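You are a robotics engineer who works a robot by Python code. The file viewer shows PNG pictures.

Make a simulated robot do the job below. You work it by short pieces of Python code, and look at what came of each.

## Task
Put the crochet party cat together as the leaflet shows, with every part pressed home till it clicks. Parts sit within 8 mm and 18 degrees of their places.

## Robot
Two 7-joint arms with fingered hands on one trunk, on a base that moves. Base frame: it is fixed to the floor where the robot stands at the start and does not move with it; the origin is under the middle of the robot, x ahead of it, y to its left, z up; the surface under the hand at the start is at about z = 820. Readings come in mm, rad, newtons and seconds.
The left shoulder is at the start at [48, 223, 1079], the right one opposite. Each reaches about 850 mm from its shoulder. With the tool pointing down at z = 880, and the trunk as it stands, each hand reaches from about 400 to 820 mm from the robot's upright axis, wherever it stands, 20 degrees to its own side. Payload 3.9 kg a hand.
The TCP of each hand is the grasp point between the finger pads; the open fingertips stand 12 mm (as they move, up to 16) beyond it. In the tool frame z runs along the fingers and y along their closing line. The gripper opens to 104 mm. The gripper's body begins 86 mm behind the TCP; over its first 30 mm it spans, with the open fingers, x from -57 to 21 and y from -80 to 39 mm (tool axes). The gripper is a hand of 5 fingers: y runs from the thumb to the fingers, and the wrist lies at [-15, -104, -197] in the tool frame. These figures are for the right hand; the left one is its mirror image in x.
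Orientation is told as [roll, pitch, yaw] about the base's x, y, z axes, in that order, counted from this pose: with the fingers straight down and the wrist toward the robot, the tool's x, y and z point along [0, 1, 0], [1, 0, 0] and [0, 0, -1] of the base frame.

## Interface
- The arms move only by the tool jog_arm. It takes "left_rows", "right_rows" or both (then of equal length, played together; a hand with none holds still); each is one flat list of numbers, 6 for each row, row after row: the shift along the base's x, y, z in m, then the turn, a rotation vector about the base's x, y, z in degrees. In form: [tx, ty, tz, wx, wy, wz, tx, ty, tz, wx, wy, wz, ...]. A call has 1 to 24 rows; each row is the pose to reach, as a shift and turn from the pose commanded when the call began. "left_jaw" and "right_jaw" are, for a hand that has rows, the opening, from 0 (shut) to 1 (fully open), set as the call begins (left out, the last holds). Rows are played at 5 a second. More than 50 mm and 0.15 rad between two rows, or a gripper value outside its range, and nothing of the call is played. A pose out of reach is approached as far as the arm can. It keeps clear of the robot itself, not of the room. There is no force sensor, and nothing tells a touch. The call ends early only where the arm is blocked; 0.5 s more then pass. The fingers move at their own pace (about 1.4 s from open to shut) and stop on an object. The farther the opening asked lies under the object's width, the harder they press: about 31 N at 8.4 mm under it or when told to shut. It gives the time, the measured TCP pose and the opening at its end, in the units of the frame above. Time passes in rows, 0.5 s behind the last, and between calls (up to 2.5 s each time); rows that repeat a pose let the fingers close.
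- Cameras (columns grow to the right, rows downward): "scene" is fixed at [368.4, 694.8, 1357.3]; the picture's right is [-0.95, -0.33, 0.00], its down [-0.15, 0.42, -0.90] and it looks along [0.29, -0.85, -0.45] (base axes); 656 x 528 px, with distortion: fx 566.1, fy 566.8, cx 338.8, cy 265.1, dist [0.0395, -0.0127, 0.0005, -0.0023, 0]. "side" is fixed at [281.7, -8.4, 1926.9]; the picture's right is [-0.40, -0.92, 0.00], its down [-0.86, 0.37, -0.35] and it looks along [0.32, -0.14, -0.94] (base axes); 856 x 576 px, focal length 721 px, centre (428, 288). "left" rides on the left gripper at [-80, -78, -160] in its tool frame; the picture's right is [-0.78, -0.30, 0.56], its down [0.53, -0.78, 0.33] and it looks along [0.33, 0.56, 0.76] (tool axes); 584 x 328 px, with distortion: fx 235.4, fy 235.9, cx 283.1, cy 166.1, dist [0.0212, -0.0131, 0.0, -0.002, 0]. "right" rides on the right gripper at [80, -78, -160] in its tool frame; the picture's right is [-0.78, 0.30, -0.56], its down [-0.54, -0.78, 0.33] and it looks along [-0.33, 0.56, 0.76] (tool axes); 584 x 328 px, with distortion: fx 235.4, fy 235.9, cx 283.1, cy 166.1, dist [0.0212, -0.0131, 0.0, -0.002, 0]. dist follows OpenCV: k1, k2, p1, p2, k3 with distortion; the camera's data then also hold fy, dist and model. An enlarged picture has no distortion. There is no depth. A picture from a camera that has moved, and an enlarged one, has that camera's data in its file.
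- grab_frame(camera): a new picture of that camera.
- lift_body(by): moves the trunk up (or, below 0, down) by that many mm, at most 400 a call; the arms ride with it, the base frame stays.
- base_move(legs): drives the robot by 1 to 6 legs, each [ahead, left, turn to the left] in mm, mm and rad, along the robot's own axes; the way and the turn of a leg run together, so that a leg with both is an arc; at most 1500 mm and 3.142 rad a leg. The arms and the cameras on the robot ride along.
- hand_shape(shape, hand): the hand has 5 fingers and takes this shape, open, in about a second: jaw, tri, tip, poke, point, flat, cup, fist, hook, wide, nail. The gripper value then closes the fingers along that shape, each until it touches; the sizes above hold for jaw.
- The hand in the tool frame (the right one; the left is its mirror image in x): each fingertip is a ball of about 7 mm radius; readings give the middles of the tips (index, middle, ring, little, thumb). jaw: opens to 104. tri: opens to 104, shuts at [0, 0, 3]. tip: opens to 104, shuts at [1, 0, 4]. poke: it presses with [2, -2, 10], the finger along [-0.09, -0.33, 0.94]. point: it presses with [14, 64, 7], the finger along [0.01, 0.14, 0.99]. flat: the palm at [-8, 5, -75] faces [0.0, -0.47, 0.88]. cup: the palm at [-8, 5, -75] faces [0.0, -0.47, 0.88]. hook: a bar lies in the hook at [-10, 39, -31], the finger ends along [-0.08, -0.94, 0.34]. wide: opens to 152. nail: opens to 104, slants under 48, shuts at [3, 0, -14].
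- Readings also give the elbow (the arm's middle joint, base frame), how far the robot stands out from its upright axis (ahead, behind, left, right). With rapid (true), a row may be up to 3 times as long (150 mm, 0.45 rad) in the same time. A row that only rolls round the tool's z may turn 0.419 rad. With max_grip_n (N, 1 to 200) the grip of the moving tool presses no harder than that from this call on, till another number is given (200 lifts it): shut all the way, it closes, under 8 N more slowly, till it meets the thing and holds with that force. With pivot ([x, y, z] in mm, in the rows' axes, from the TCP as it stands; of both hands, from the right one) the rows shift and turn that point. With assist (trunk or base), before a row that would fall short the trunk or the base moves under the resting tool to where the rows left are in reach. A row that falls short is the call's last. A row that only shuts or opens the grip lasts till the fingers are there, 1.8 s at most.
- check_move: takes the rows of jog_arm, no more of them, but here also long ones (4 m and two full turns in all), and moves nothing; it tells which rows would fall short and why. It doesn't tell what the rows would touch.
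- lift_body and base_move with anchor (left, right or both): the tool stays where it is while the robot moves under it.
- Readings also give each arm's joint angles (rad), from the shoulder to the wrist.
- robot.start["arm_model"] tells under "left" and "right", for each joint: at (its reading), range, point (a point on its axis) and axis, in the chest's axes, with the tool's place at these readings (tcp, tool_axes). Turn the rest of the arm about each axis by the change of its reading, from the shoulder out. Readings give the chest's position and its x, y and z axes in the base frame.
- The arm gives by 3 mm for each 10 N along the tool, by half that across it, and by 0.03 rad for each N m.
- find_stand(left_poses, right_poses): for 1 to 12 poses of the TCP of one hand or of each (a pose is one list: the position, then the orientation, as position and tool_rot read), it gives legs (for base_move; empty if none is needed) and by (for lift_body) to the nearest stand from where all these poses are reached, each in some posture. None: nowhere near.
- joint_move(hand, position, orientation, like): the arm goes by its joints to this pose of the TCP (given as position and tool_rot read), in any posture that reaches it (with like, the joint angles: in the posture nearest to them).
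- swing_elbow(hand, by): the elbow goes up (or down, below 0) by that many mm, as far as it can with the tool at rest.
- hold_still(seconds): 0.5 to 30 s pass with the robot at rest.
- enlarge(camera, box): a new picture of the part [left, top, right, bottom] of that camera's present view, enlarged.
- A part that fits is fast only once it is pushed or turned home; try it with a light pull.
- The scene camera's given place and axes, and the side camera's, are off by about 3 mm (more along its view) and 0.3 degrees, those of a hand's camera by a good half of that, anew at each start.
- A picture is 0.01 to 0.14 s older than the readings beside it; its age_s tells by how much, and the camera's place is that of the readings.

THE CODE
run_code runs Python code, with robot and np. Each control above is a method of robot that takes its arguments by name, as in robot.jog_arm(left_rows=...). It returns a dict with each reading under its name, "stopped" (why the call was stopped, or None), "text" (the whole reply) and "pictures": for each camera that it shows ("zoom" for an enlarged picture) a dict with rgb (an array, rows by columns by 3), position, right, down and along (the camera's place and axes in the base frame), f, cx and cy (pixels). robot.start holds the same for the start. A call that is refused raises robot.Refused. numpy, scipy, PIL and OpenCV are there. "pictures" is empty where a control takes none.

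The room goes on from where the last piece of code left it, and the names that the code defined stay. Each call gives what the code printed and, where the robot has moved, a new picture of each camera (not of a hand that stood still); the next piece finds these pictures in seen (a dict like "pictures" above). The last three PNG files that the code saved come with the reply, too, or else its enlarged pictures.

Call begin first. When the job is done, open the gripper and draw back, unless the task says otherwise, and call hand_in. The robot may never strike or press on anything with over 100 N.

Request:
begin()

```text
The code runs in /workdir/runs/start0.
clock: 0.0
left_position: [489.6, -1.1, 1142.9]
left_tool_rot: [0.001, 0.003, 0.0]
left_finger_gap: 103.8
left_shape: jaw
left_fingertips: [[-6.2, 57.9, 3.4], [10.8, 59.1, 3.7], [28.3, 59.8, -0.4], [42.7, 57.0, -19.6], [-0.3, -58.8, 1.6]]
left_joint angles: [1.958, 0.182, -1.018, 1.571, 1.143, -2.012, 1.183]
left_elbow: [359.3, 265.0, 1170.2]
right_position: [481.0, -384.6, 1122.2]
right_tool_rot: [0.002, 0.002, -0.001]
right_finger_gap: 103.7
right_shape: jaw
right_fingertips: [[5.8, 58.0, 3.3], [-10.9, 59.3, 3.6], [-28.0, 59.1, -0.3], [-42.5, 56.8, -18.8], [-0.3, -58.0, 2.5]]
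right_joint angles: [1.548, 0.976, -0.443, 1.714, 1.178, -2.012, 0.403]
right_elbow: [240.5, -488.9, 1065.5]
trunk travel left (down, up): [-200.0, 191.0]
robot x, y, heading: [0.2, -1.6, 0.001]
stands out: [567.0, 414.0, 335.0, 568.0]
chest position: [10.2, -1.8, 1083.5]
chest axes: [[0.9911, 0.0002, -0.1331], [0.0, 1.0, 0.0017], [0.1331, -0.0017, 0.9911]]
at 0 s; pictures: scene, right, left, side
```

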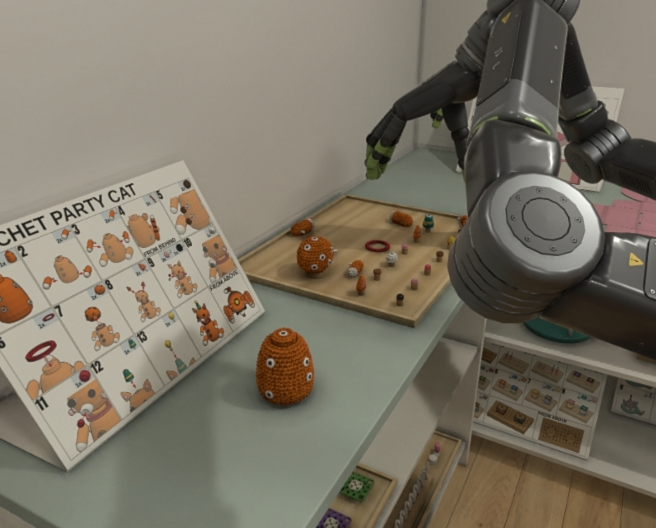

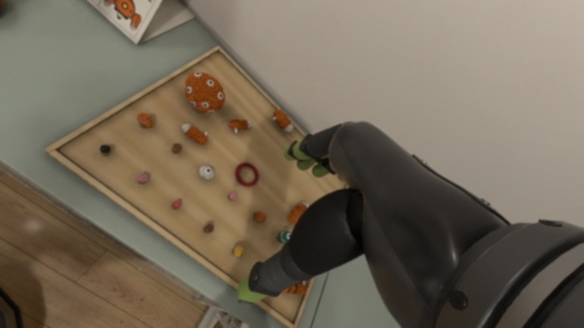

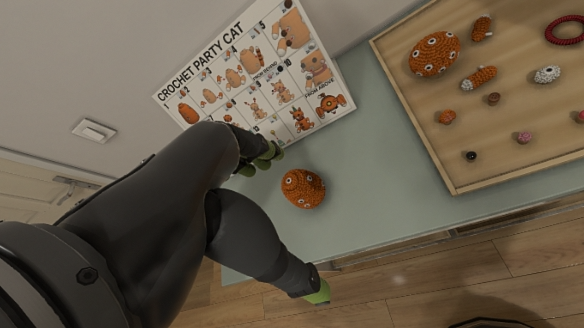

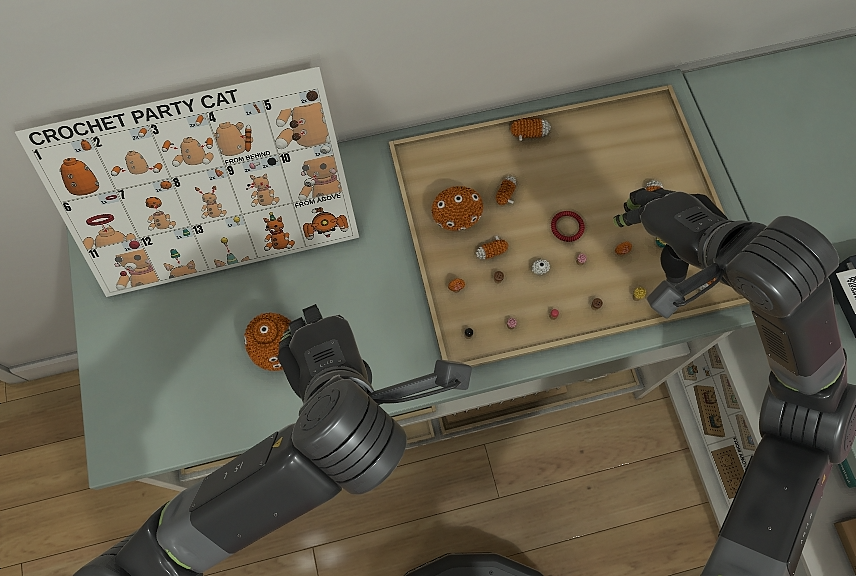

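```python
from PIL import Image
print(robot.start.keys())
r=robot.enlarge(camera='side', box=[10,60,370,300])
print(r['text'])
z=r['pictures']['zoom']; print({k:(v if k!='rgb' else v.shape) for k,v in z.items()})
r=robot.enlarge(camera='scene', box=[0,150,280,480])
r=robot.enlarge(camera='side', box=[380,70,760,370])
```

```text
dict_keys(['stopped', 'text', 'clock', 'left_position', 'left_tool_rot', 'left_finger_gap', 'left_shape', 'left_fingertips', 'left_joint angles', 'left_elbow', 'right_position', 'right_tool_rot', 'right_finger_gap', 'right_shape', 'right_fingertips', 'right_joint angles', 'right_elbow', 'trunk travel left (down, up)', 'robot x, y, heading', 'stands out', 'chest position', 'chest axes', 'pictures', 'arm_model'])
2.38 times; it has an f, cx and cy of its own
{'position': array([ 281.7,   -8.4, 1926.9]), 'right': array([-0.3976, -0.9176,  0.    ]), 'down': array([-0.8605,  0.3729, -0.3471]), 'along': array([ 0.3184, -0.138 , -0.9378]), 'f': 1715.2, 'cx': 993.9, 'cy': 544.8, 'age_s': 0.089, 'rgb': (576, 856, 3)}
at 0 s; pictures: 002_zoom.png, 003_zoom.png, 004_zoom.png
```

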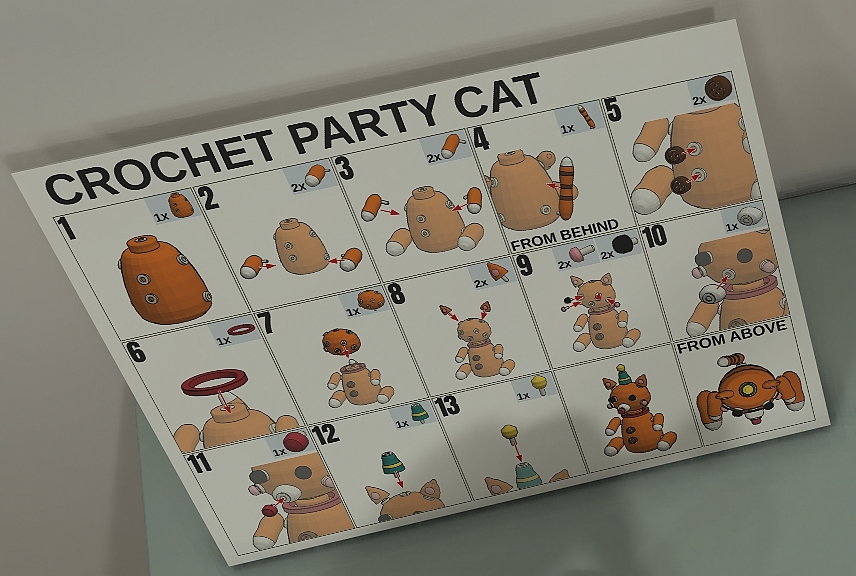

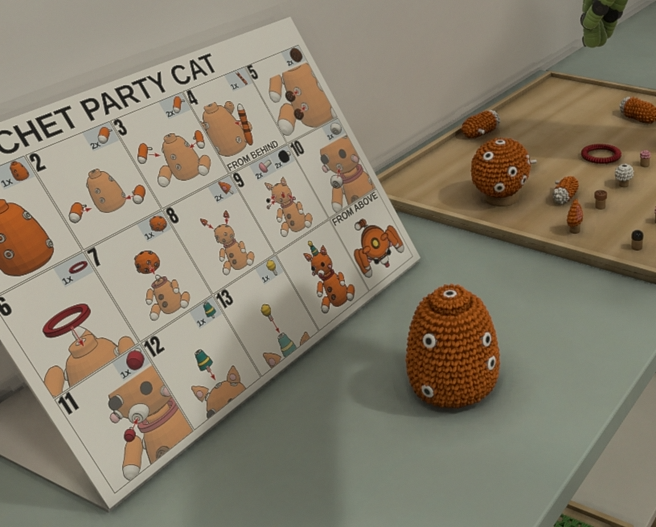

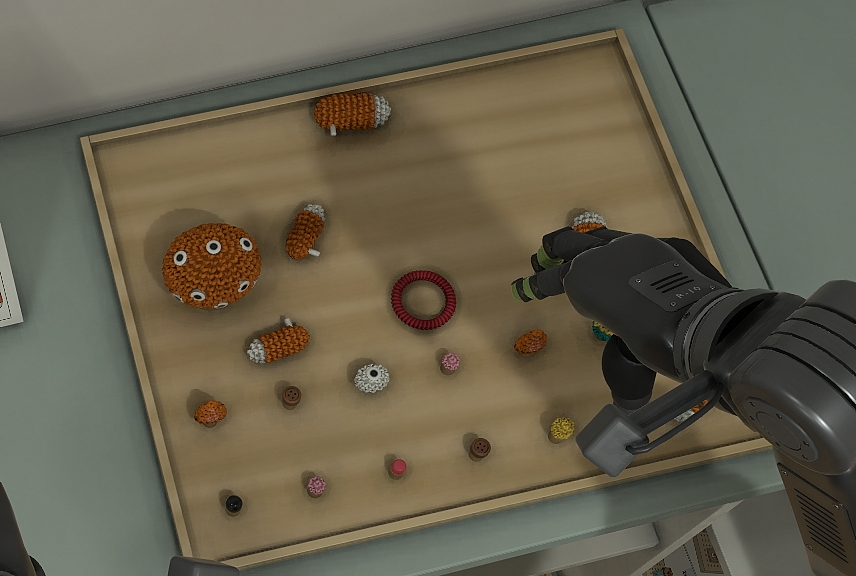

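```python
r=robot.enlarge(camera='side', box=[25,120,175,220])
r=robot.enlarge(camera='side', box=[140,90,340,200])
r=robot.enlarge(camera='side', box=[60,180,210,290])
```

```text
at 0 s; pictures: 005_zoom.png, 006_zoom.png, 007_zoom.png
```

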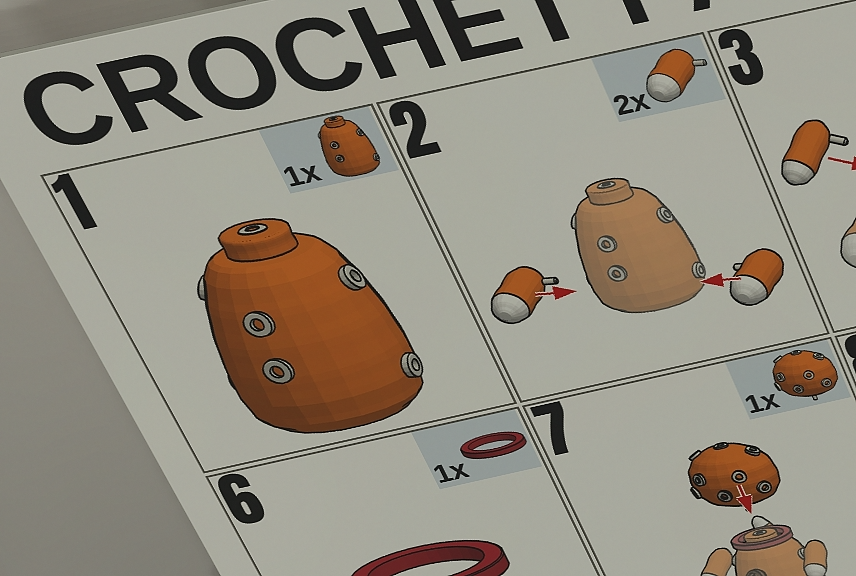

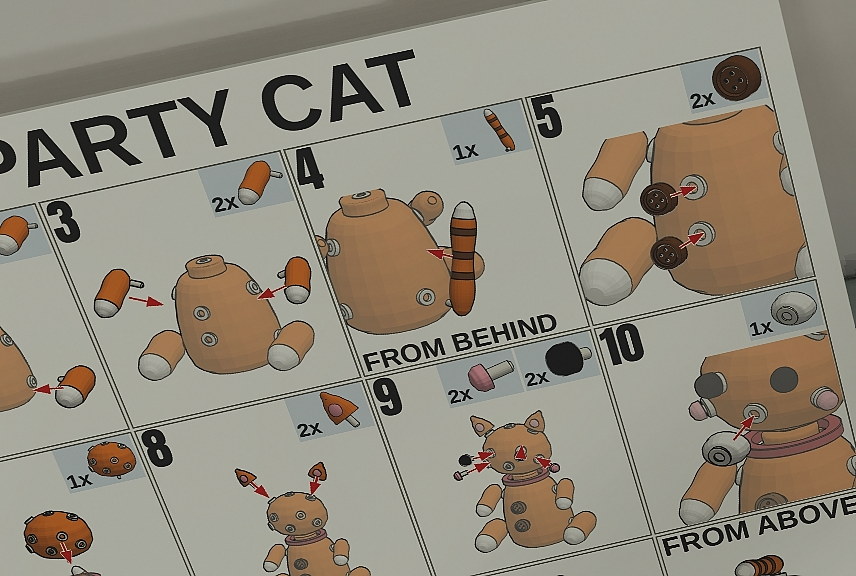

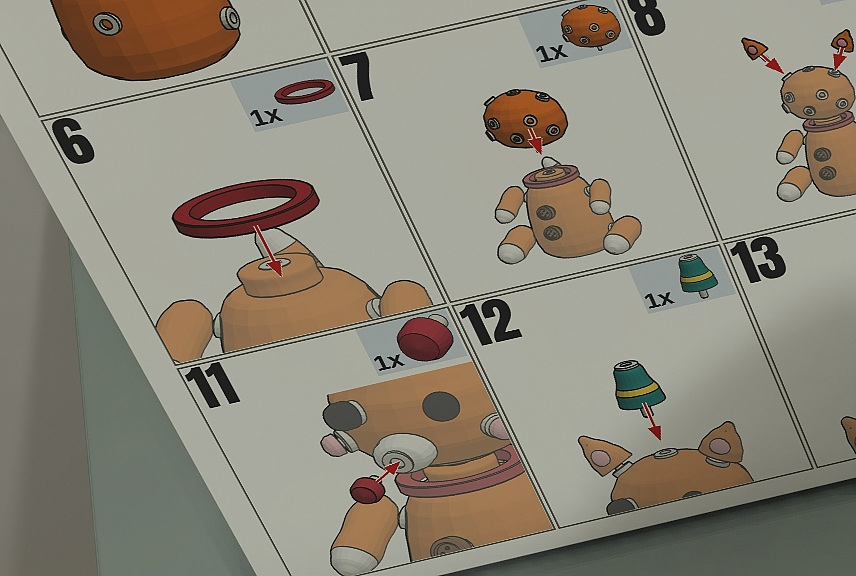

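```python
r=robot.enlarge(camera='side', box=[180,150,345,250])
r=robot.enlarge(camera='side', box=[210,180,360,280])
r=robot.enlarge(camera='scene', box=[140,230,280,370])
import json
print(robot.start['arm_model'])
```

```text
{'left': {'at': [1.95756, 0.18117, -1.01718, 1.57062, 1.14284, -2.01202, 1.18281], 'range': [[-1.15192, 2.96706], [-0.40143, 2.56563], [-2.56563, 2.56563], [0.03491, 2.51327], [-2.86234, 2.86234], [-2.00713, 2.00713], [-3.00197, 3.00197]], 'point': [[37.9, 155.4, 0.2], [38.0, 224.9, 0.0], [127.4, 242.7, 36.6], [335.0, 267.3, 133.0], [347.7, 190.1, 193.3], [335.9, 18.2, 305.6], [374.6, 18.1, 266.5]], 'axis': [[-0.0002, -1.0, 0.0017], [-0.3789, 0.0017, 0.9254], [-0.9103, -0.1806, -0.3724], [0.4098, -0.5186, -0.7504], [0.0574, 0.8357, -0.5462], [-0.6581, -0.3797, -0.6501], [-0.7033, 0.0018, 0.7109]], 'slides': [False, False, False, False, False, False, False], 'tcp': [465.8, 2.8, 124.1], 'tool_axes': [[0.0002, 1.0, -0.0024], [0.991, 0.0001, 0.1339], [0.1339, -0.0024, -0.991]]}, 'right': {'at': [1.54811, 0.97546, -0.44279, 1.71374, 1.17827, -2.01289, 0.40387], 'range': [[-1.15192, 2.96706], [-0.40143, 2.56563], [-2.56563, 2.56563], [0.03491, 2.51327], [-2.86234, 2.86234], [-2.00713, 2.00713], [-3.00197, 3.00197]], 'point': [[37.9, -151.7, 0.7], [37.8, -221.2, 0.8], [92.9, -302.6, -0.2], [228.9, -487.6, 15.3], [269.2, -468.8, 103.6], [328.8, -395.3, 286.2], [367.5, -395.4, 247.1]], 'axis': [[-0.0002, -1.0, 0.0017], [-0.0209, -0.0017, -0.9998], [0.5605, -0.8281, -0.0103], [-0.7391, -0.5058, 0.4449], [0.29, 0.3573, 0.8878], [0.2791, -0.9189, 0.2787], [0.7034, -0.0019, -0.7108]], 'slides': [False, False, False, False, False, False, False], 'tcp': [458.7, -380.8, 104.7], 'tool_axes': [[0.0003, 1.0, -0.0024], [0.991, 0.0, 0.134], [0.134, -0.0024, -0.991]]}}
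at 0 s; pictures: 008_zoom.png, 009_zoom.png, 010_zoom.png
```

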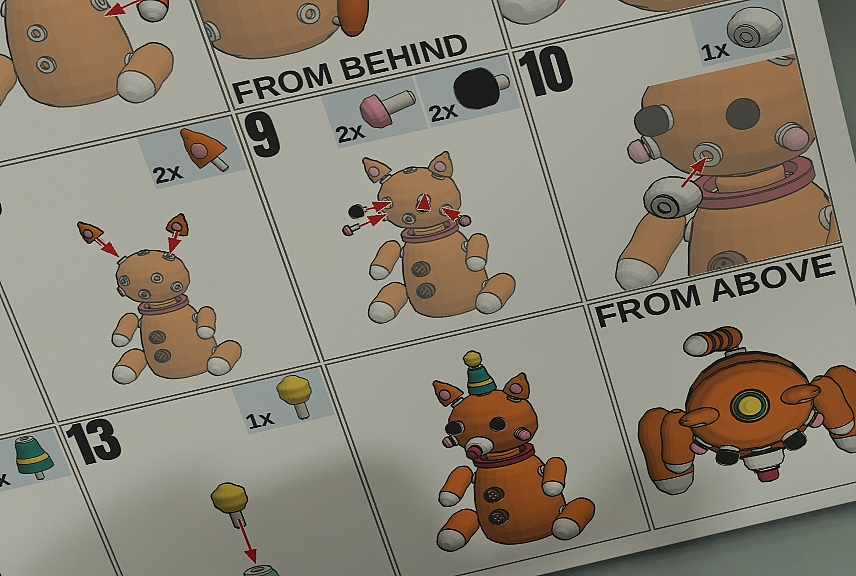

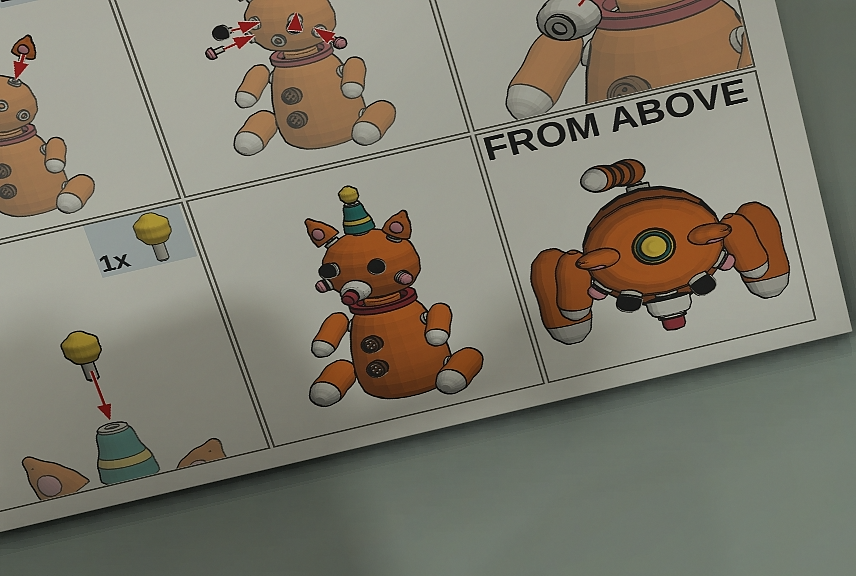

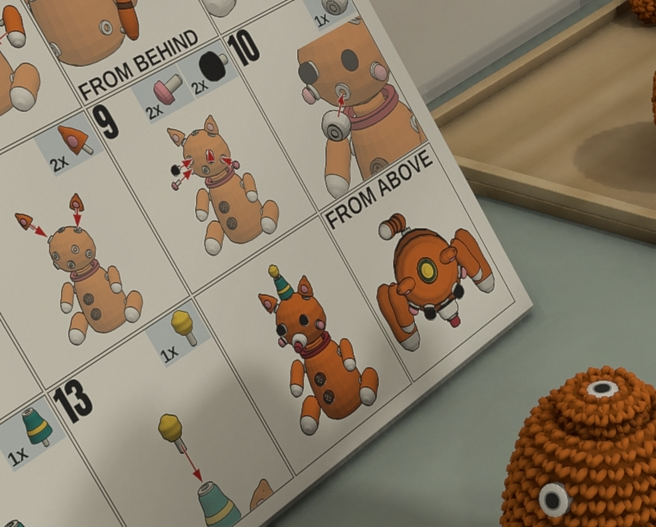

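```python
import cv2
from scipy.spatial.transform import Rotation as Rot, Slerp
np.set_printoptions(precision=2, suppress=True, linewidth=160)
R0=np.array([[0,1,0],[1,0,0],[0,0,-1.]]).T
def rpy2R(r): return Rot.from_euler('xyz',r).as_matrix()@R0
def R2rpy(R): return Rot.from_matrix(R@R0.T).as_euler('xyz')
def unit(v): v=np.array(v,float); return v/np.linalg.norm(v)
def camR(c):
    M=np.array([c['right'],c['down'],c['along']],float).T
    U,_,Vt=np.linalg.svd(M); return U@Vt
def camK(c):
    return np.array([[c['f'],0,c['cx']],[0,c.get('fy',c['f']),c['cy']],[0,0,1.]]), np.array(c.get('dist',[0]*5),float)
def ray(c,uv):
    K,D=camK(c)
    p=cv2.undistortPoints(np.array([[uv]],float),K,D)[0,0]
    d=camR(c)@np.array([p[0],p[1],1.]); return np.array(c['position'],float),unit(d)
def onz(c,uv,z):
    o,d=ray(c,uv); return o+d*(z-o[2])/d[2]
def proj(c,P):
    P=np.atleast_2d(np.array(P,float)); K,D=camK(c)
    Q=(P-np.array(c['position']))@camR(c)
    uv,_=cv2.projectPoints(Q,np.zeros(3),np.zeros(3),K,D); uv=uv[:,0]
    return uv if len(uv)>1 else uv[0]
def tri(*obs):
    A=np.zeros((3,3));b=np.zeros(3);rs=[]
    for c,uv in obs:
        o,d=ray(c,uv);M=np.eye(3)-np.outer(d,d);A+=M;b+=M@o;rs.append((o,M))
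    p=np.linalg.solve(A,b); return p,[round(float(np.linalg.norm(M@(p-o))),2) for o,M in rs]
S=robot.start['pictures']
for k in S: print(k,{a:b for a,b in S[k].items() if a!='rgb'})
for n,uv in dict(tabFL=(90,487),tabFR=(750,327),tabBL=(70,240),tabBR=(683,70),trayBL=(389,141),trayBR=(668,86),trayFL=(448,367),leafL=(106,296),leafR=(358,237)).items():
    print(n,onz(S['side'],uv,820))
print(tri((S['side'],(263,329)),(S['scene'],(284,333))))
print(tri((S['side'],(389,141)),(S['scene'],(237,260))))
print(tri((S['side'],(668,86)),(S['scene'],(347,196))))
print(tri((S['side'],(358,237)),(S['scene'],(266,313))))
print(tri((S['side'],(106,296)),(S['scene'],(68,471))))
print(tri((S['side'],(318,67)),(S['scene'],(184,161))))
```

```text
scene {'position': array([ 368.4,  694.8, 1357.3]), 'right': array([-0.95, -0.33,  0.  ]), 'down': array([-0.15,  0.42, -0.9 ]), 'along': array([ 0.29, -0.85, -0.45]), 'f': 566.1, 'cx': 338.8, 'cy': 265.1, 'fy': 566.8, 'dist': array([ 0.04, -0.01,  0.  , -0.  ,  0.  ]), 'model': 'radial', 'age_s': 0.097}
right {'position': array([ 402.2, -305.9, 1283.6]), 'right': array([ 0.3 , -0.78,  0.56]), 'down': array([-0.78, -0.54, -0.33]), 'along': array([ 0.56, -0.33, -0.76]), 'f': 235.4, 'cx': 283.1, 'cy': 166.1, 'fy': 235.9, 'dist': array([ 0.02, -0.01,  0.  , -0.  ,  0.  ]), 'model': 'radial', 'age_s': 0.025}
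left {'position': array([ 412.8,  -80.9, 1302.1]), 'right': array([-0.3 , -0.78, -0.56]), 'down': array([-0.78,  0.53, -0.33]), 'along': array([ 0.55,  0.34, -0.76]), 'f': 235.4, 'cx': 283.1, 'cy': 166.1, 'fy': 235.9, 'dist': array([ 0.02, -0.01,  0.  , -0.  ,  0.  ]), 'model': 'radial', 'age_s': 0.023}
side {'position': array([ 281.7,   -8.4, 1926.9]), 'right': array([-0.4 , -0.92,  0.  ]), 'down': array([-0.86,  0.37, -0.35]), 'along': array([ 0.32, -0.14, -0.94]), 'f': 721.4, 'cx': 428.0, 'cy': 288.0, 'age_s': 0.089}
tabFL [568.03 414.37 820.  ]
tabFR [ 391.   -618.67  820.  ]
tabBL [975.09 345.58 820.  ]
tabBR [ 863.68 -772.54  820.  ]
trayBL [ 939.49 -218.24  820.  ]
trayBR [ 844.11 -729.53  820.  ]
trayFL [ 523.53 -147.47  820.  ]
leafL [853.41 315.65 820.  ]
leafR [788.15 -99.7  820.  ]
(array([659.63,  89.21, 920.22]), [1.0, 1.0])
(array([ 907.12, -212.04,  859.35]), [7.97, 7.97])
(array([ 836.29, -722.59,  830.44]), [2.28, 2.28])
(array([ 785.75, -100.11,  819.82]), [2.3, 2.3])
(array([851.08, 314.61, 820.74]), [1.82, 1.82])
(array([ 933.58, -122.78, 1082.09]), [0.93, 0.93])
at 0 s; pictures: none, as the robot has not moved
```

```python
ST={'r':robot.start}
def upd(r):
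    ST['r']=r
    if r.get('stopped'): print('STOPPED:',r['stopped'])
    return r
def pose(h):
    r=ST['r']; return np.array(r[h+'_position'],float), rpy2R(r[h+'_tool_rot'])
def path_rows(p0,Ra,wps,step=30,astep=0.12):
    # wps: list of (p,R); returns list of absolute poses
    out=[];p,R=p0,Ra
    for q,Q in wps:
        q=np.array(q,float)
        rv=Rot.from_matrix(Q@R.T).as_rotvec()
        n=max(1,int(np.ceil(max(np.linalg.norm(q-p)/step,np.linalg.norm(rv)/astep))))
        for i in range(1,n+1):
            t=i/n; out.append((p+(q-p)*t,Rot.from_rotvec(rv*t).as_matrix()@R))
        p,R=q,Q
    return out
def rel(poses,p0,Ra):
    rows=[]
    for p,R in poses:
        rows+=list((p-p0)/1000)+list(np.degrees(Rot.from_matrix(R@Ra.T).as_rotvec()))
    return [float(x) for x in rows]
def go(h,wps,step=30,astep=0.12,jaw=None,quiet=False,**kw):
    if isinstance(wps,tuple): wps=[wps]
    p0,Ra=pose(h)
    wps=[(p0 if p is None else np.array(p,float),Ra if R is None else R) for p,R in wps]
    poses=path_rows(p0,Ra,wps,step,astep)
    while poses:
        ch,poses=poses[:24],poses[24:]
        a={h+'_rows':rel(ch,p0,Ra)}; a.update(kw)
        if jaw is not None: a[h+'_jaw']=float(jaw); jaw=None
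        r=upd(robot.jog_arm(**a))
        p0,Ra=ch[-1]
        if r['stopped']: print(r['text']); break
    p,R=pose(h)
    e=wps[-1][0]-p; ea=np.degrees(Rot.from_matrix(wps[-1][1]@R.T).as_rotvec())
    if not quiet: print(h,'at',p,'err',e,ea,'gap',r[h+'_finger_gap'],'q',np.array(r[h+'_joint angles']))
    return r
def chk(h,wps):
    if isinstance(wps,tuple): wps=[wps]
    p0,Ra=pose(h)
    r=robot.check_move(**{h+'_rows':rel([(np.array(p,float),R) for p,R in wps],p0,Ra)})
    return r['text']
def Rx(a): return Rot.from_euler('x',a,degrees=True).as_matrix()
def Ry(a): return Rot.from_euler('y',a,degrees=True).as_matrix()
def Rz(a): return Rot.from_euler('z',a,degrees=True).as_matrix()
print(chk('right',([340,-480,1130],Rz(-30)@R0)))
print(chk('left',([380,330,1140],Rz(0)@R0)))
```

```text
every row is in reach
right fingertips at the last pose, as now bent (base frame): [[392.0, -503.0, 1129.0], [384.0, -518.0, 1128.0], [376.0, -533.0, 1132.0], [367.0, -545.0, 1152.0], [287.0, -449.0, 1130.0]]
every row is in reach
left fingertips at the last pose, as now bent (base frame): [[438.0, 325.0, 1138.0], [439.0, 342.0, 1137.0], [440.0, 359.0, 1141.0], [437.0, 374.0, 1160.0], [321.0, 331.0, 1139.0]]
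at 0 s; pictures: scene, side
```

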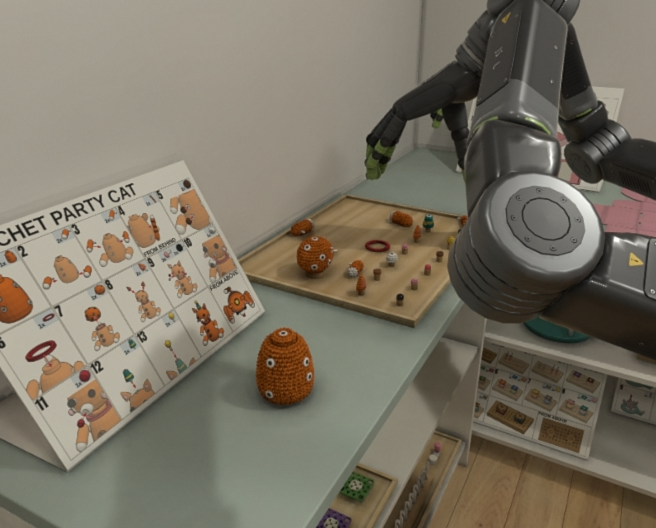

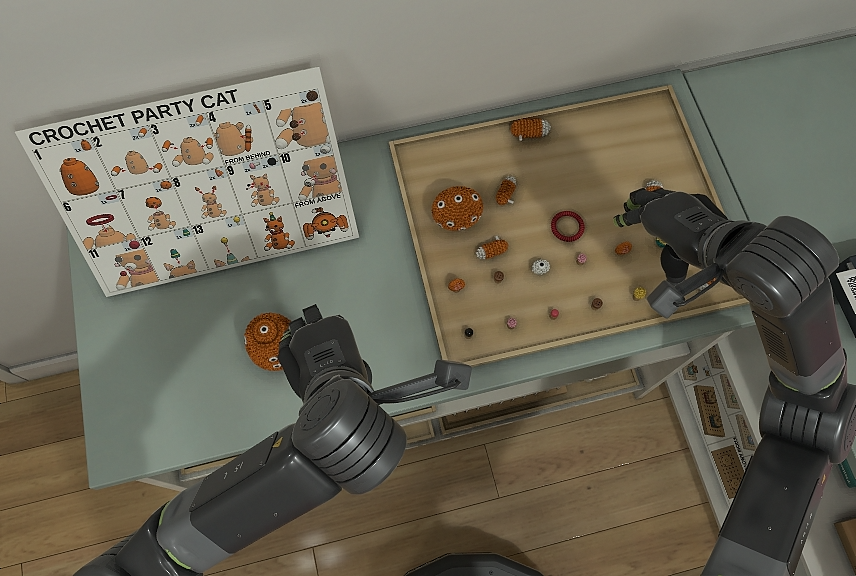

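```python
go('right',([340,-480,1100],Rz(-30)@R0))
go('left',([380,280,1020],R0))
```

```text
right at [ 337.4 -477.  1102.2] err [ 2.6 -3.  -2.2] [-0.09 -0.15 -0.03] gap 103.7 q [ 1.43  1.62 -0.47  2.05  1.43 -1.9   0.82]
left at [ 378.4  283.4 1020.6] err [ 1.6 -3.4 -0.6] [ 0.06 -0.    0.06] gap 103.7 q [ 1.94  1.36 -1.23  2.37  1.47 -1.59  0.99]
at 6 s; pictures: scene, right, left, side
```

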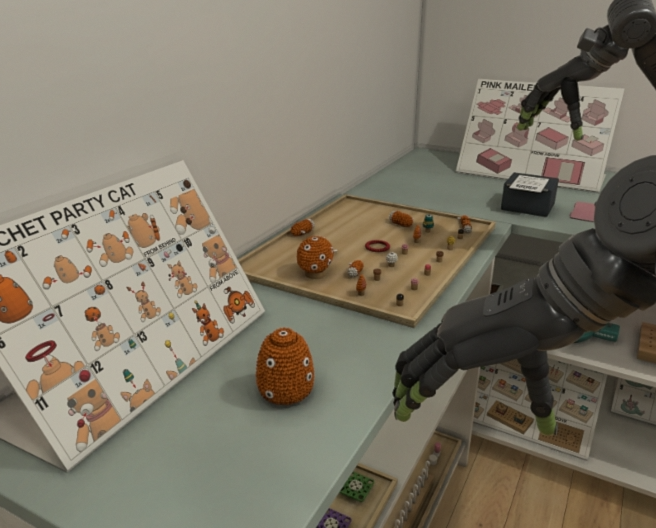

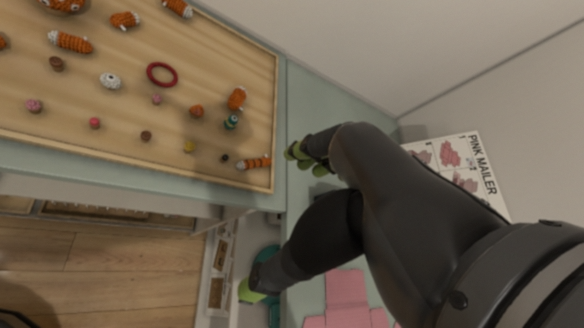

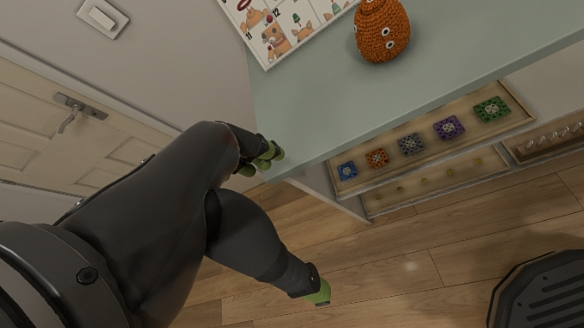

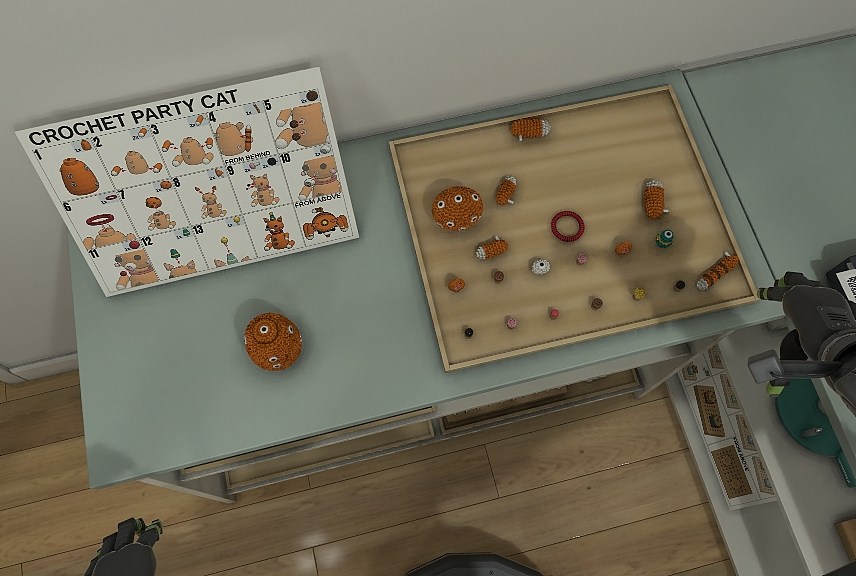

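```python
def zoom(cam,box):
    r=robot.enlarge(camera=cam, box=[int(round(b)) for b in box]); return r['pictures']['zoom']
Z={}
Z['s1']=zoom('side',[420,170,570,270])
Z['s2']=zoom('side',[430,250,610,350])
Z['s3']=zoom('side',[570,170,760,310])
```

```text
at 6 s; pictures: 017_zoom.png, 018_zoom.png, 019_zoom.png
```

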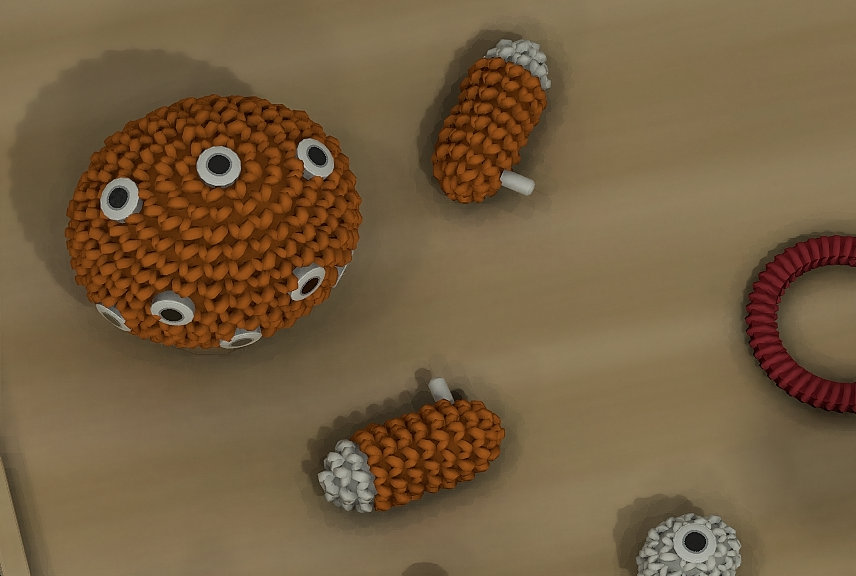

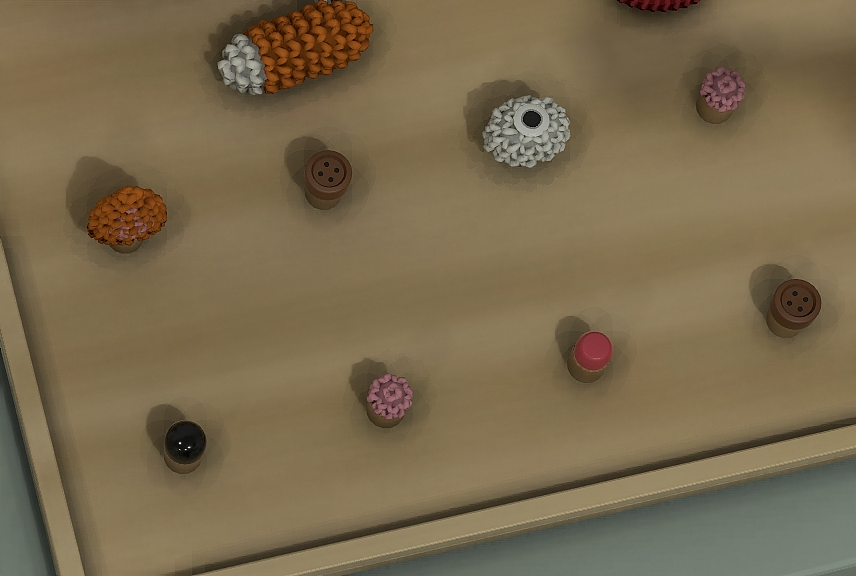

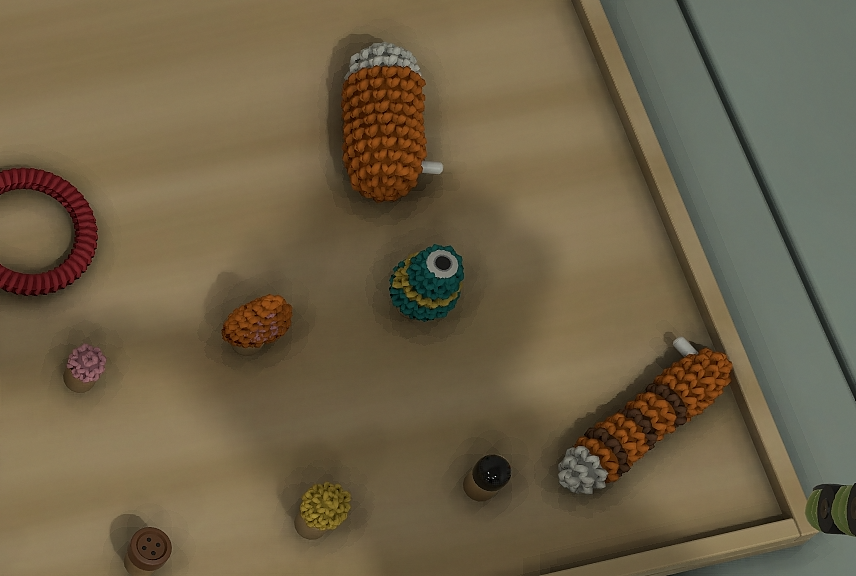

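```python
Z['c1']=zoom('scene',[280,205,390,295])
Z['c2']=zoom('scene',[345,230,455,318])
Z['c3']=zoom('scene',[380,190,490,278])
```

```text
at 6 s; pictures: 020_zoom.png, 021_zoom.png, 022_zoom.png
```

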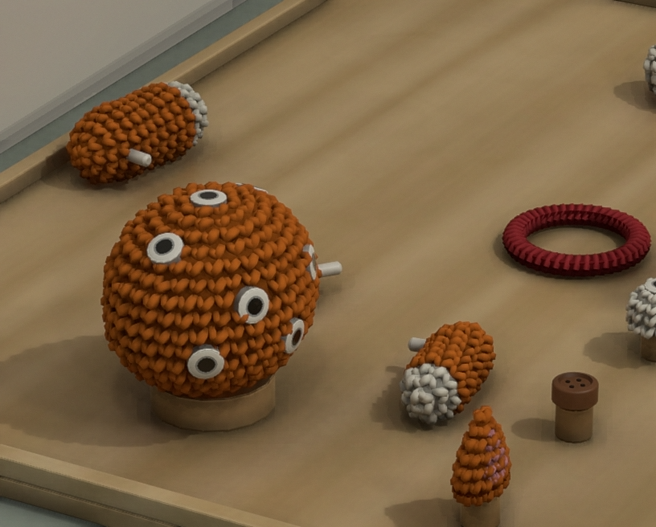

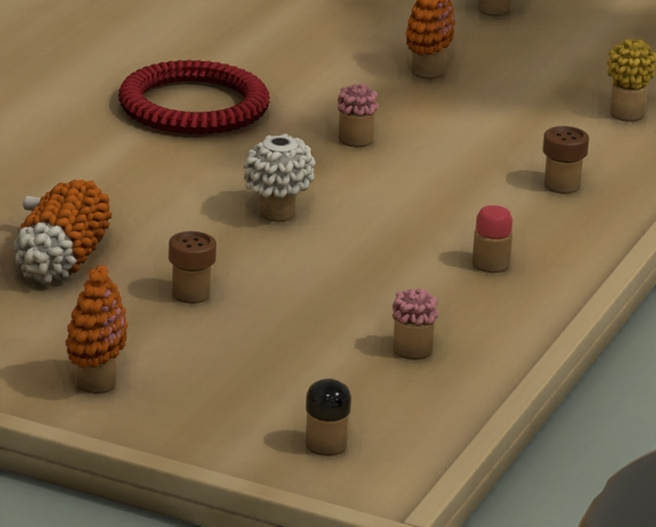

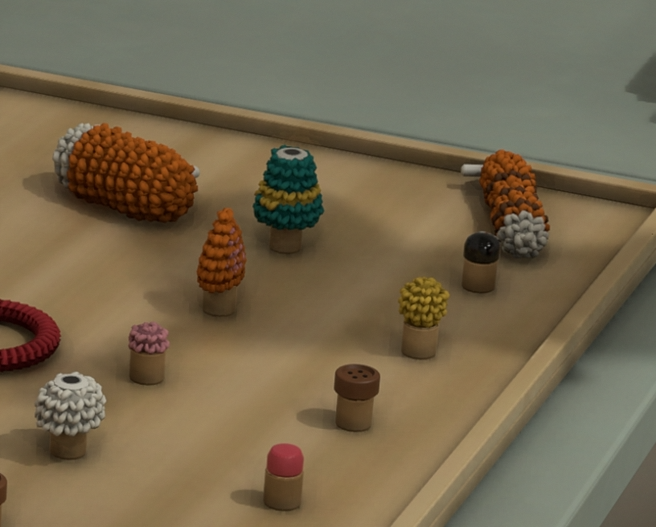

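```python
Z['b1']=zoom('scene',[230,320,340,410])
Z['b2']=zoom('side',[200,292,345,390])
Z['b3']=zoom('left',[310,0,450,80])
```

```text
at 6 s; pictures: 023_zoom.png, 024_zoom.png, 025_zoom.png
```

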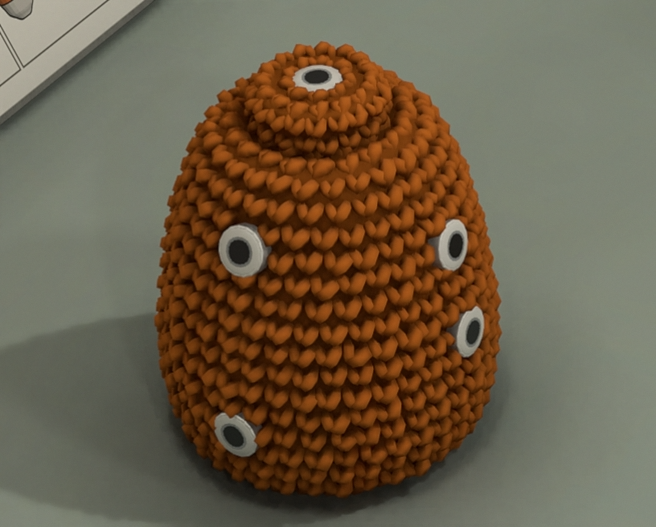

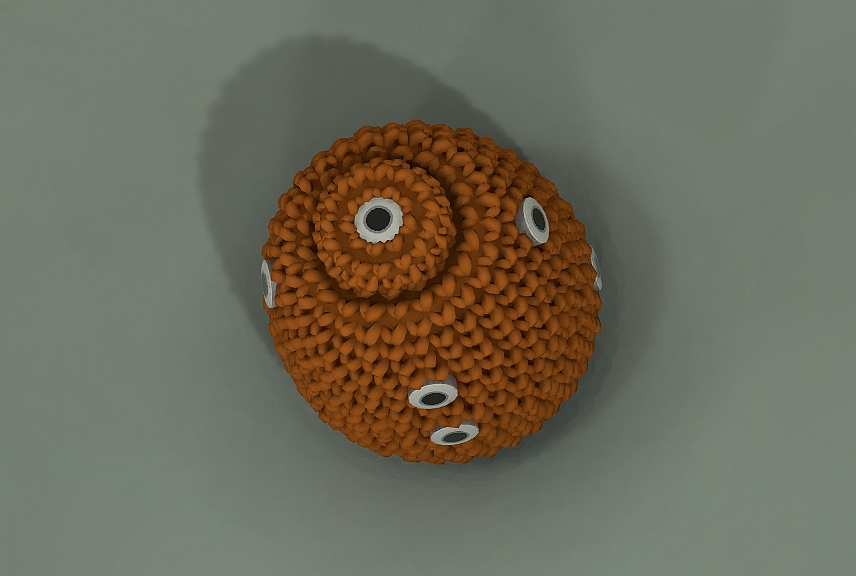

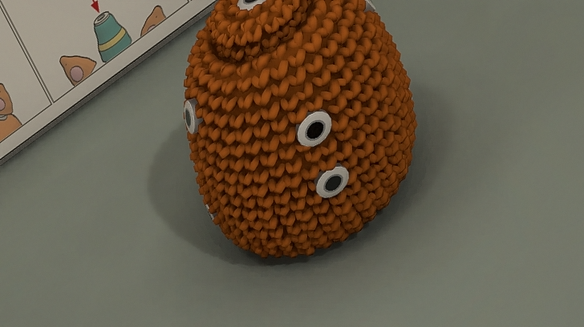

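```python
CORR={k:np.zeros(6) for k in ['scene','side','left','right']}
SIZE={'scene':(656,528),'side':(856,576),'left':(584,328),'right':(584,328)}
def camR0(c):
    M=np.array([c['right'],c['down'],c['along']],float).T
    U,_,Vt=np.linalg.svd(M); return U@Vt
def campose(c,corr=None):
    R=camR0(c); p=np.array(c['position'],float)
    k=(corr or CORR).get(c.get('name'))
    if k is None: return p,R
    return p+R@k[:3], R@Rot.from_rotvec(k[3:6]).as_matrix()
def ray(c,uv):
    K,D=camK(c); o,R=campose(c)
    p=cv2.undistortPoints(np.array([[uv]],float),K,D)[0,0]
    return o,unit(R@np.array([p[0],p[1],1.]))
def proj(c,P,corr=None):
    P=np.atleast_2d(np.array(P,float)); K,D=camK(c); o,R=campose(c,corr)
    Q=(P-o)@R
    if not D.any():
        uv=Q[:,:2]/Q[:,2:]*np.array([K[0,0],K[1,1]])+K[:2,2]
    else:
        uv,_=cv2.projectPoints(Q,np.zeros(3),np.zeros(3),K,D); uv=uv[:,0]
    return uv if len(uv)>1 else uv[0]
def grab(cam):
    r=robot.grab_frame(camera=cam); c=dict(r['pictures'][cam]); c['name']=cam; return c
def zoom(cam,box):
    r=robot.enlarge(camera=cam, box=[int(round(b)) for b in box]); c=dict(r['pictures']['zoom']); c['name']=cam; return c
BASECAM={k:dict(S[k],name=k) for k in S}
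MOUNT={}
for h,sg in (('left',-1),('right',1)):
    p,R=np.array(robot.start[h+'_position']),rpy2R(robot.start[h+'_tool_rot'])
    MOUNT[h]=(R.T@(np.array(S[h]['position'])-p),R.T@camR0(S[h])); print(MOUNT[h])
def camat(cam,pR=None):
    c=dict(BASECAM[cam])
    if cam in MOUNT:
        p,R=pose(cam) if pR is None else pR; Rc=R@MOUNT[cam][1]
        c.update(position=p+R@MOUNT[cam][0],right=Rc[:,0],down=Rc[:,1],along=Rc[:,2])
    return c
def zoomat(cam,P,k=6):
    uv=proj(camat(cam),P); W,H=SIZE[cam]; w,h=W/k,H/k
    x0=np.clip(uv[0]-w/2,0,W-w); y0=np.clip(uv[1]-h/2,0,H-h)
    return zoom(cam,[x0,y0,x0+w,y0+h])
for k in Z: Z[k]['name']={'s':'side','c':'scene'}.get(k[0])
Z['b1']['name']='scene';Z['b2']['name']='side';Z['b3']['name']='left'
def sockets(c,minA=15):
    im=c['rgb'].astype(np.float32); mx=im.max(2); mn=im.min(2); g=im.mean(2)
    sat=(mx-mn)/(mx+1)
    out=[]
    dark=((g<75)&((mx-mn)<26)).astype(np.uint8)
    n,lab,st,cen=cv2.connectedComponentsWithStats(dark)
    for i in range(1,n):
        x,y,w,h,A=st[i]
        if A<minA or A>6000 or x<2 or y<2 or x+w>im.shape[1]-2 or y+h>im.shape[0]-2: continue
        m=(lab==i).astype(np.uint8)
        r=max(2,int(0.3*min(w,h)))
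        ring=cv2.dilate(m,np.ones((2*r+3,2*r+3),np.uint8))-cv2.dilate(m,np.ones((3,3),np.uint8))
        rm=ring>0
        if (sat[rm]<0.25).mean()<0.7 or np.percentile(g[rm],70)<95: continue
        ys,xs=np.nonzero(m); C=np.cov(np.array([xs,ys])); ev,evec=np.linalg.eigh(C)
        a,b=2*np.sqrt(ev[1]),2*np.sqrt(max(ev[0],1e-3))
        if abs(A/(np.pi*a*b)-1)>0.08: continue
        out.append((np.array([xs.mean(),ys.mean()]),a,b,evec[:,1]))
    return out
for k in ['b1','b2','b3','s1','c1']:
    print(k,Z[k]['f'],Z[k].get('fy'),Z[k]['cx'],Z[k]['cy'])
    for s in sockets(Z[k]): print('   ',s[0],round(s[1],1),round(s[2],1),s[3])
```

```text
(array([ -79.64,  -77.28, -159.05]), array([[-0.78,  0.53,  0.34],
       [-0.29, -0.78,  0.55],
       [ 0.56,  0.33,  0.76]]))
(array([  78.94,  -79.2 , -161.08]), array([[-0.78, -0.54, -0.33],
       [ 0.3 , -0.78,  0.56],
       [-0.56,  0.33,  0.76]]))
b1 3331.7 None 643.0 -322.1
    [316.31  76.26] 12.3 6.6 [-1.    0.06]
    [455.5  245.32] 12.4 7.0 [-0.13  0.99]
    [238.65 251.61] 12.9 10.9 [0.28 0.96]
    [472.67 331.75] 12.5 6.1 [-0.26  0.97]
    [232.96 435.9 ] 12.8 8.5 [0.67 0.74]
b2 4239.8 None 1342.0 -23.5
    [377.66 218.98] 12.4 11.2 [-0.87  0.49]
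    [538.28 218.67] 11.6 5.2 [0.34 0.94]
    [433.35 398.46] 12.2 5.7 [-0.99  0.17]
    [454.7 436.9] 12.1 4.4 [-0.99  0.17]
b3 970.1 None -106.6 679.4
    [122.5  50.5] 13.3 0.4 [-0.8  0.6]
    [187.62 117.75] 8.3 2.2 [0.12 0.99]
    [314.67 129.9 ] 9.9 7.0 [-0.68  0.73]
    [332.86 182.83] 9.6 6.2 [-0.76  0.65]
s1 4116.5 None 45.7 676.1
    [316.78 155.66] 10.8 7.3 [0.68 0.74]
    [218.42 164.09] 11.0 9.5 [-1.   -0.01]
    [117.68 197.44] 10.8 8.9 [-0.52  0.85]
    [170.9  314.71] 10.9 5.7 [-0.98 -0.22]
    [694.77 541.34] 10.7 9.7 [-0.99 -0.15]
c1 3319.6 None 349.8 351.9
    [207.84 194.93] 8.5 3.4 [-1.    0.04]
    [163.5 246. ] 8.8 6.8 [-0.86  0.52]
    [254.61 305.98] 8.8 7.1 [-0.46  0.89]
    [206.   364.56] 9.3 7.3 [-0.98  0.2 ]
at 6 s; pictures: none, as the robot has not moved
```

```python
F={}
F['neck']=tri((Z['b1'],(316.3,76.3)),(Z['b2'],(377.7,219.0)),(Z['b3'],(247,0)))
F['btnU']=tri((Z['b1'],(455.5,245.3)),(Z['b2'],(433.35,398.46)),(Z['b3'],(314.67,129.9)))
F['btnL']=tri((Z['b1'],(472.67,331.75)),(Z['b2'],(454.7,436.9)),(Z['b3'],(332.86,182.83)))
F['armY']=tri((Z['b1'],(238.65,251.61)),(Z['b2'],(265,284)),(Z['b3'],(187.6,117.75)))
F['hat']=tri((Z['s1'],(218.42,164.09)),(Z['c1'],(207.84,194.93)))
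F['earY']=tri((Z['s1'],(117.68,197.44)),(Z['c1'],(163.5,246)))
F['eyeY']=tri((Z['s1'],(170.9,314.71)),(Z['c1'],(254.6,306)))
for k in F: print(k,F[k]); F[k]=F[k][0]
def lookpose(h,R,P,cv=(90,-30,290)):
    cv=np.array(cv,float)
    if h=='right': cv[0]*=-1
    t=MOUNT[h][0]+MOUNT[h][1]@cv
    return np.array(P)-R@t,R
Pb=np.array([655,89,880.])
LP=[]
for R in [R0,Rz(-40)@R0,Rz(-75)@R0,Rz(-40)@Ry(-30)@R0,Ry(-35)@R0,Rz(-20)@Rx(-25)@Ry(-20)@R0,Rz(25)@R0]:
    p,_=lookpose('left',R,Pb); LP.append((p,R)); print(p,chk('left',(p,R)).split('\n')[0])
```

```text
neck (array([660.26,  87.37, 917.63]), [0.91, 1.26, 1.67])
btnU (array([622.99,  92.37, 880.85]), [1.16, 2.34, 2.94])
btnL (array([618.87,  93.  , 856.61]), [1.27, 2.44, 3.11])
armY (array([666.08, 121.3 , 888.71]), [1.0, 1.98, 2.41])
hat (array([ 749.55, -263.01,  904.63]), [0.68, 0.68])
earY (array([ 754.63, -234.85,  897.07]), [0.63, 0.63])
eyeY (array([ 723.66, -237.88,  878.42]), [0.62, 0.62])
[574.49 157.22 981.86] every row is in reach
[637.17 193.01 981.86] every row is in reach
[700.05 184.43 981.86] left hand would fall short: row 1 (row 1: the arm is stretched; short by 17.0 mm and 0.07 rad; no clear posture reaches the last pose from here; it does with the base 100.0 mm ahead and 0.0 to the left; it does with the tool turned by [0.14, -0.506, 0.0] rad about the base axes; with assist the robot looks for a place from which the rows are in reach)
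[606.42 218.81 927.95] every row is in reach
[530.62 157.22 917.25] every row is in reach
[582.17 211.96 912.96] every row is in reach
[553.2  116.8  981.86] every row is in reach
at 6 s; pictures: scene, side
```

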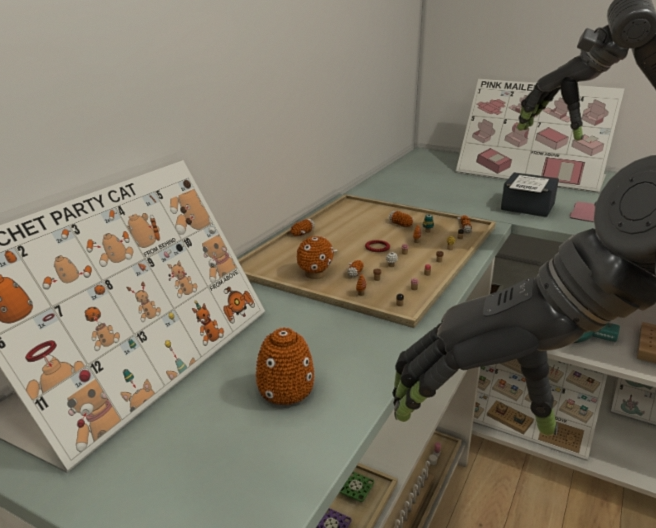

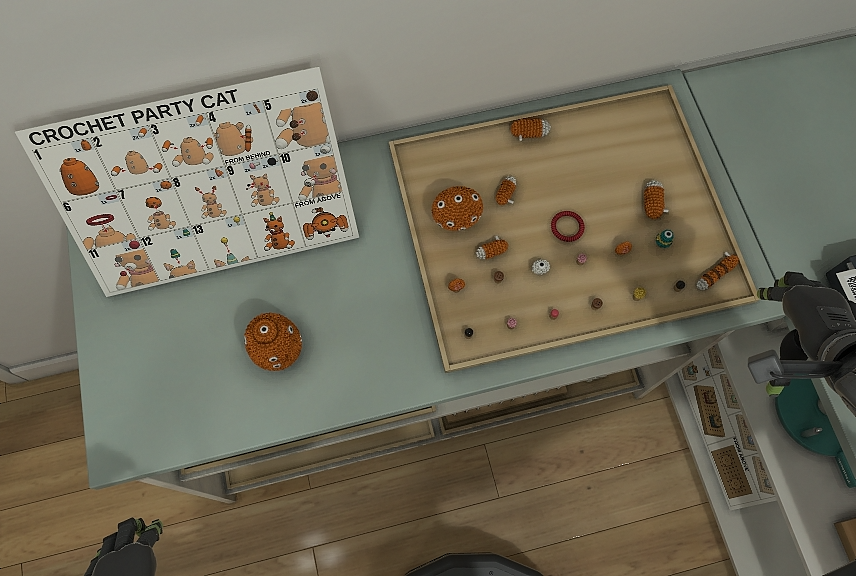

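```python
CAL=[]
def snap(h,targets,k=4):
    out=[]
    for P in targets:
        c=camat(h); o,R=campose(c); Q=(np.array(P)-o)@R
        if Q[2]<50: continue
        uv=proj(c,P); W,H=SIZE[h]
        if not(10<uv[0]<W-10 and 10<uv[1]<H-10): continue
        z=zoomat(h,P,k); z['pose']=pose(h) if h in MOUNT else None; CAL.append(z); out.append(z)
    return out
Ph=np.array([745,-262,880.])
for i in [0,1,3,5,4,6]:
    go('left',LP[i]); upd(robot.hold_still(seconds=0.5))
    zs=snap('left',[Pb],3.2)+snap('left',[Ph],5)
    p,R=pose('left'); c=zs[0]
    print('   mount',R.T@(c['position']-p),[len(sockets(z)) for z in zs])
def montage(ims,name,cols=2,scale=1):
    ims=[i['rgb'] if isinstance(i,dict) else i for i in ims]
    h=max(i.shape[0] for i in ims); w=max(i.shape[1] for i in ims); rows=(len(ims)+cols-1)//cols
    M=np.zeros((rows*h,cols*w,3),np.uint8)
    for n,i in enumerate(ims): M[n//cols*h:n//cols*h+i.shape[0],n%cols*w:n%cols*w+i.shape[1]]=i
    if scale!=1: M=cv2.resize(M,None,fx=scale,fy=scale,interpolation=cv2.INTER_AREA if scale<1 else cv2.INTER_CUBIC)
    Image.fromarray(M).save(name)
montage(CAL,'m.png',3,0.7)
```

```text
left at [577.1 153.1 982.9] err [-2.61  4.12 -1.04] [-0.06  0.    0.06] gap 103.7 q [ 1.82  0.7  -1.41  1.74  1.14 -1.46  1.03]
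   mount [ -78.12  -78.72 -159.58] [3]
left at [635.7 195.4 982. ] err [ 1.47 -2.39 -0.14] [ 0.04 -0.04 -0.24] gap 103.7 q [ 1.72  0.69 -1.28  1.28  1.57 -1.23 -0.11]
   mount [ -78.68  -76.88 -160.32] [7]
left at [606.2 219.5 926.4] err [ 0.22 -0.69  1.55] [-0.13 -0.01 -0.06] gap 103.7 q [ 1.29  1.07 -1.13  1.71  1.6  -0.52 -0.23]
   mount [ -81.73  -77.1  -159.55] [3, 2]
left at [582.8 211.5 914.7] err [-0.63  0.46 -1.74] [-0.13  0.37  0.02] gap 103.7 q [ 1.31  1.11 -1.19  1.8   1.35 -0.58  0.57]
   mount [ -79.14  -78.76 -159.69] [4, 2]
left at [530.8 156.9 917.3] err [-0.18  0.32 -0.05] [0.33 0.01 0.  ] gap 103.7 q [ 1.2   0.87 -1.23  2.31  0.07 -1.42  1.35]
   mount [ -78.85  -77.84 -159.9 ] [2]
left at [549.2 116.9 982.4] err [ 4.   -0.1  -0.54] [-0.3   0.11 -0.1 ] gap 103.7 q [ 1.62  0.45 -1.14  1.75  0.85 -1.98  1.43]
   mount [ -80.43  -75.28 -160.02] [3, 0]
at 20 s; pictures: scene, left, side, m.png
```

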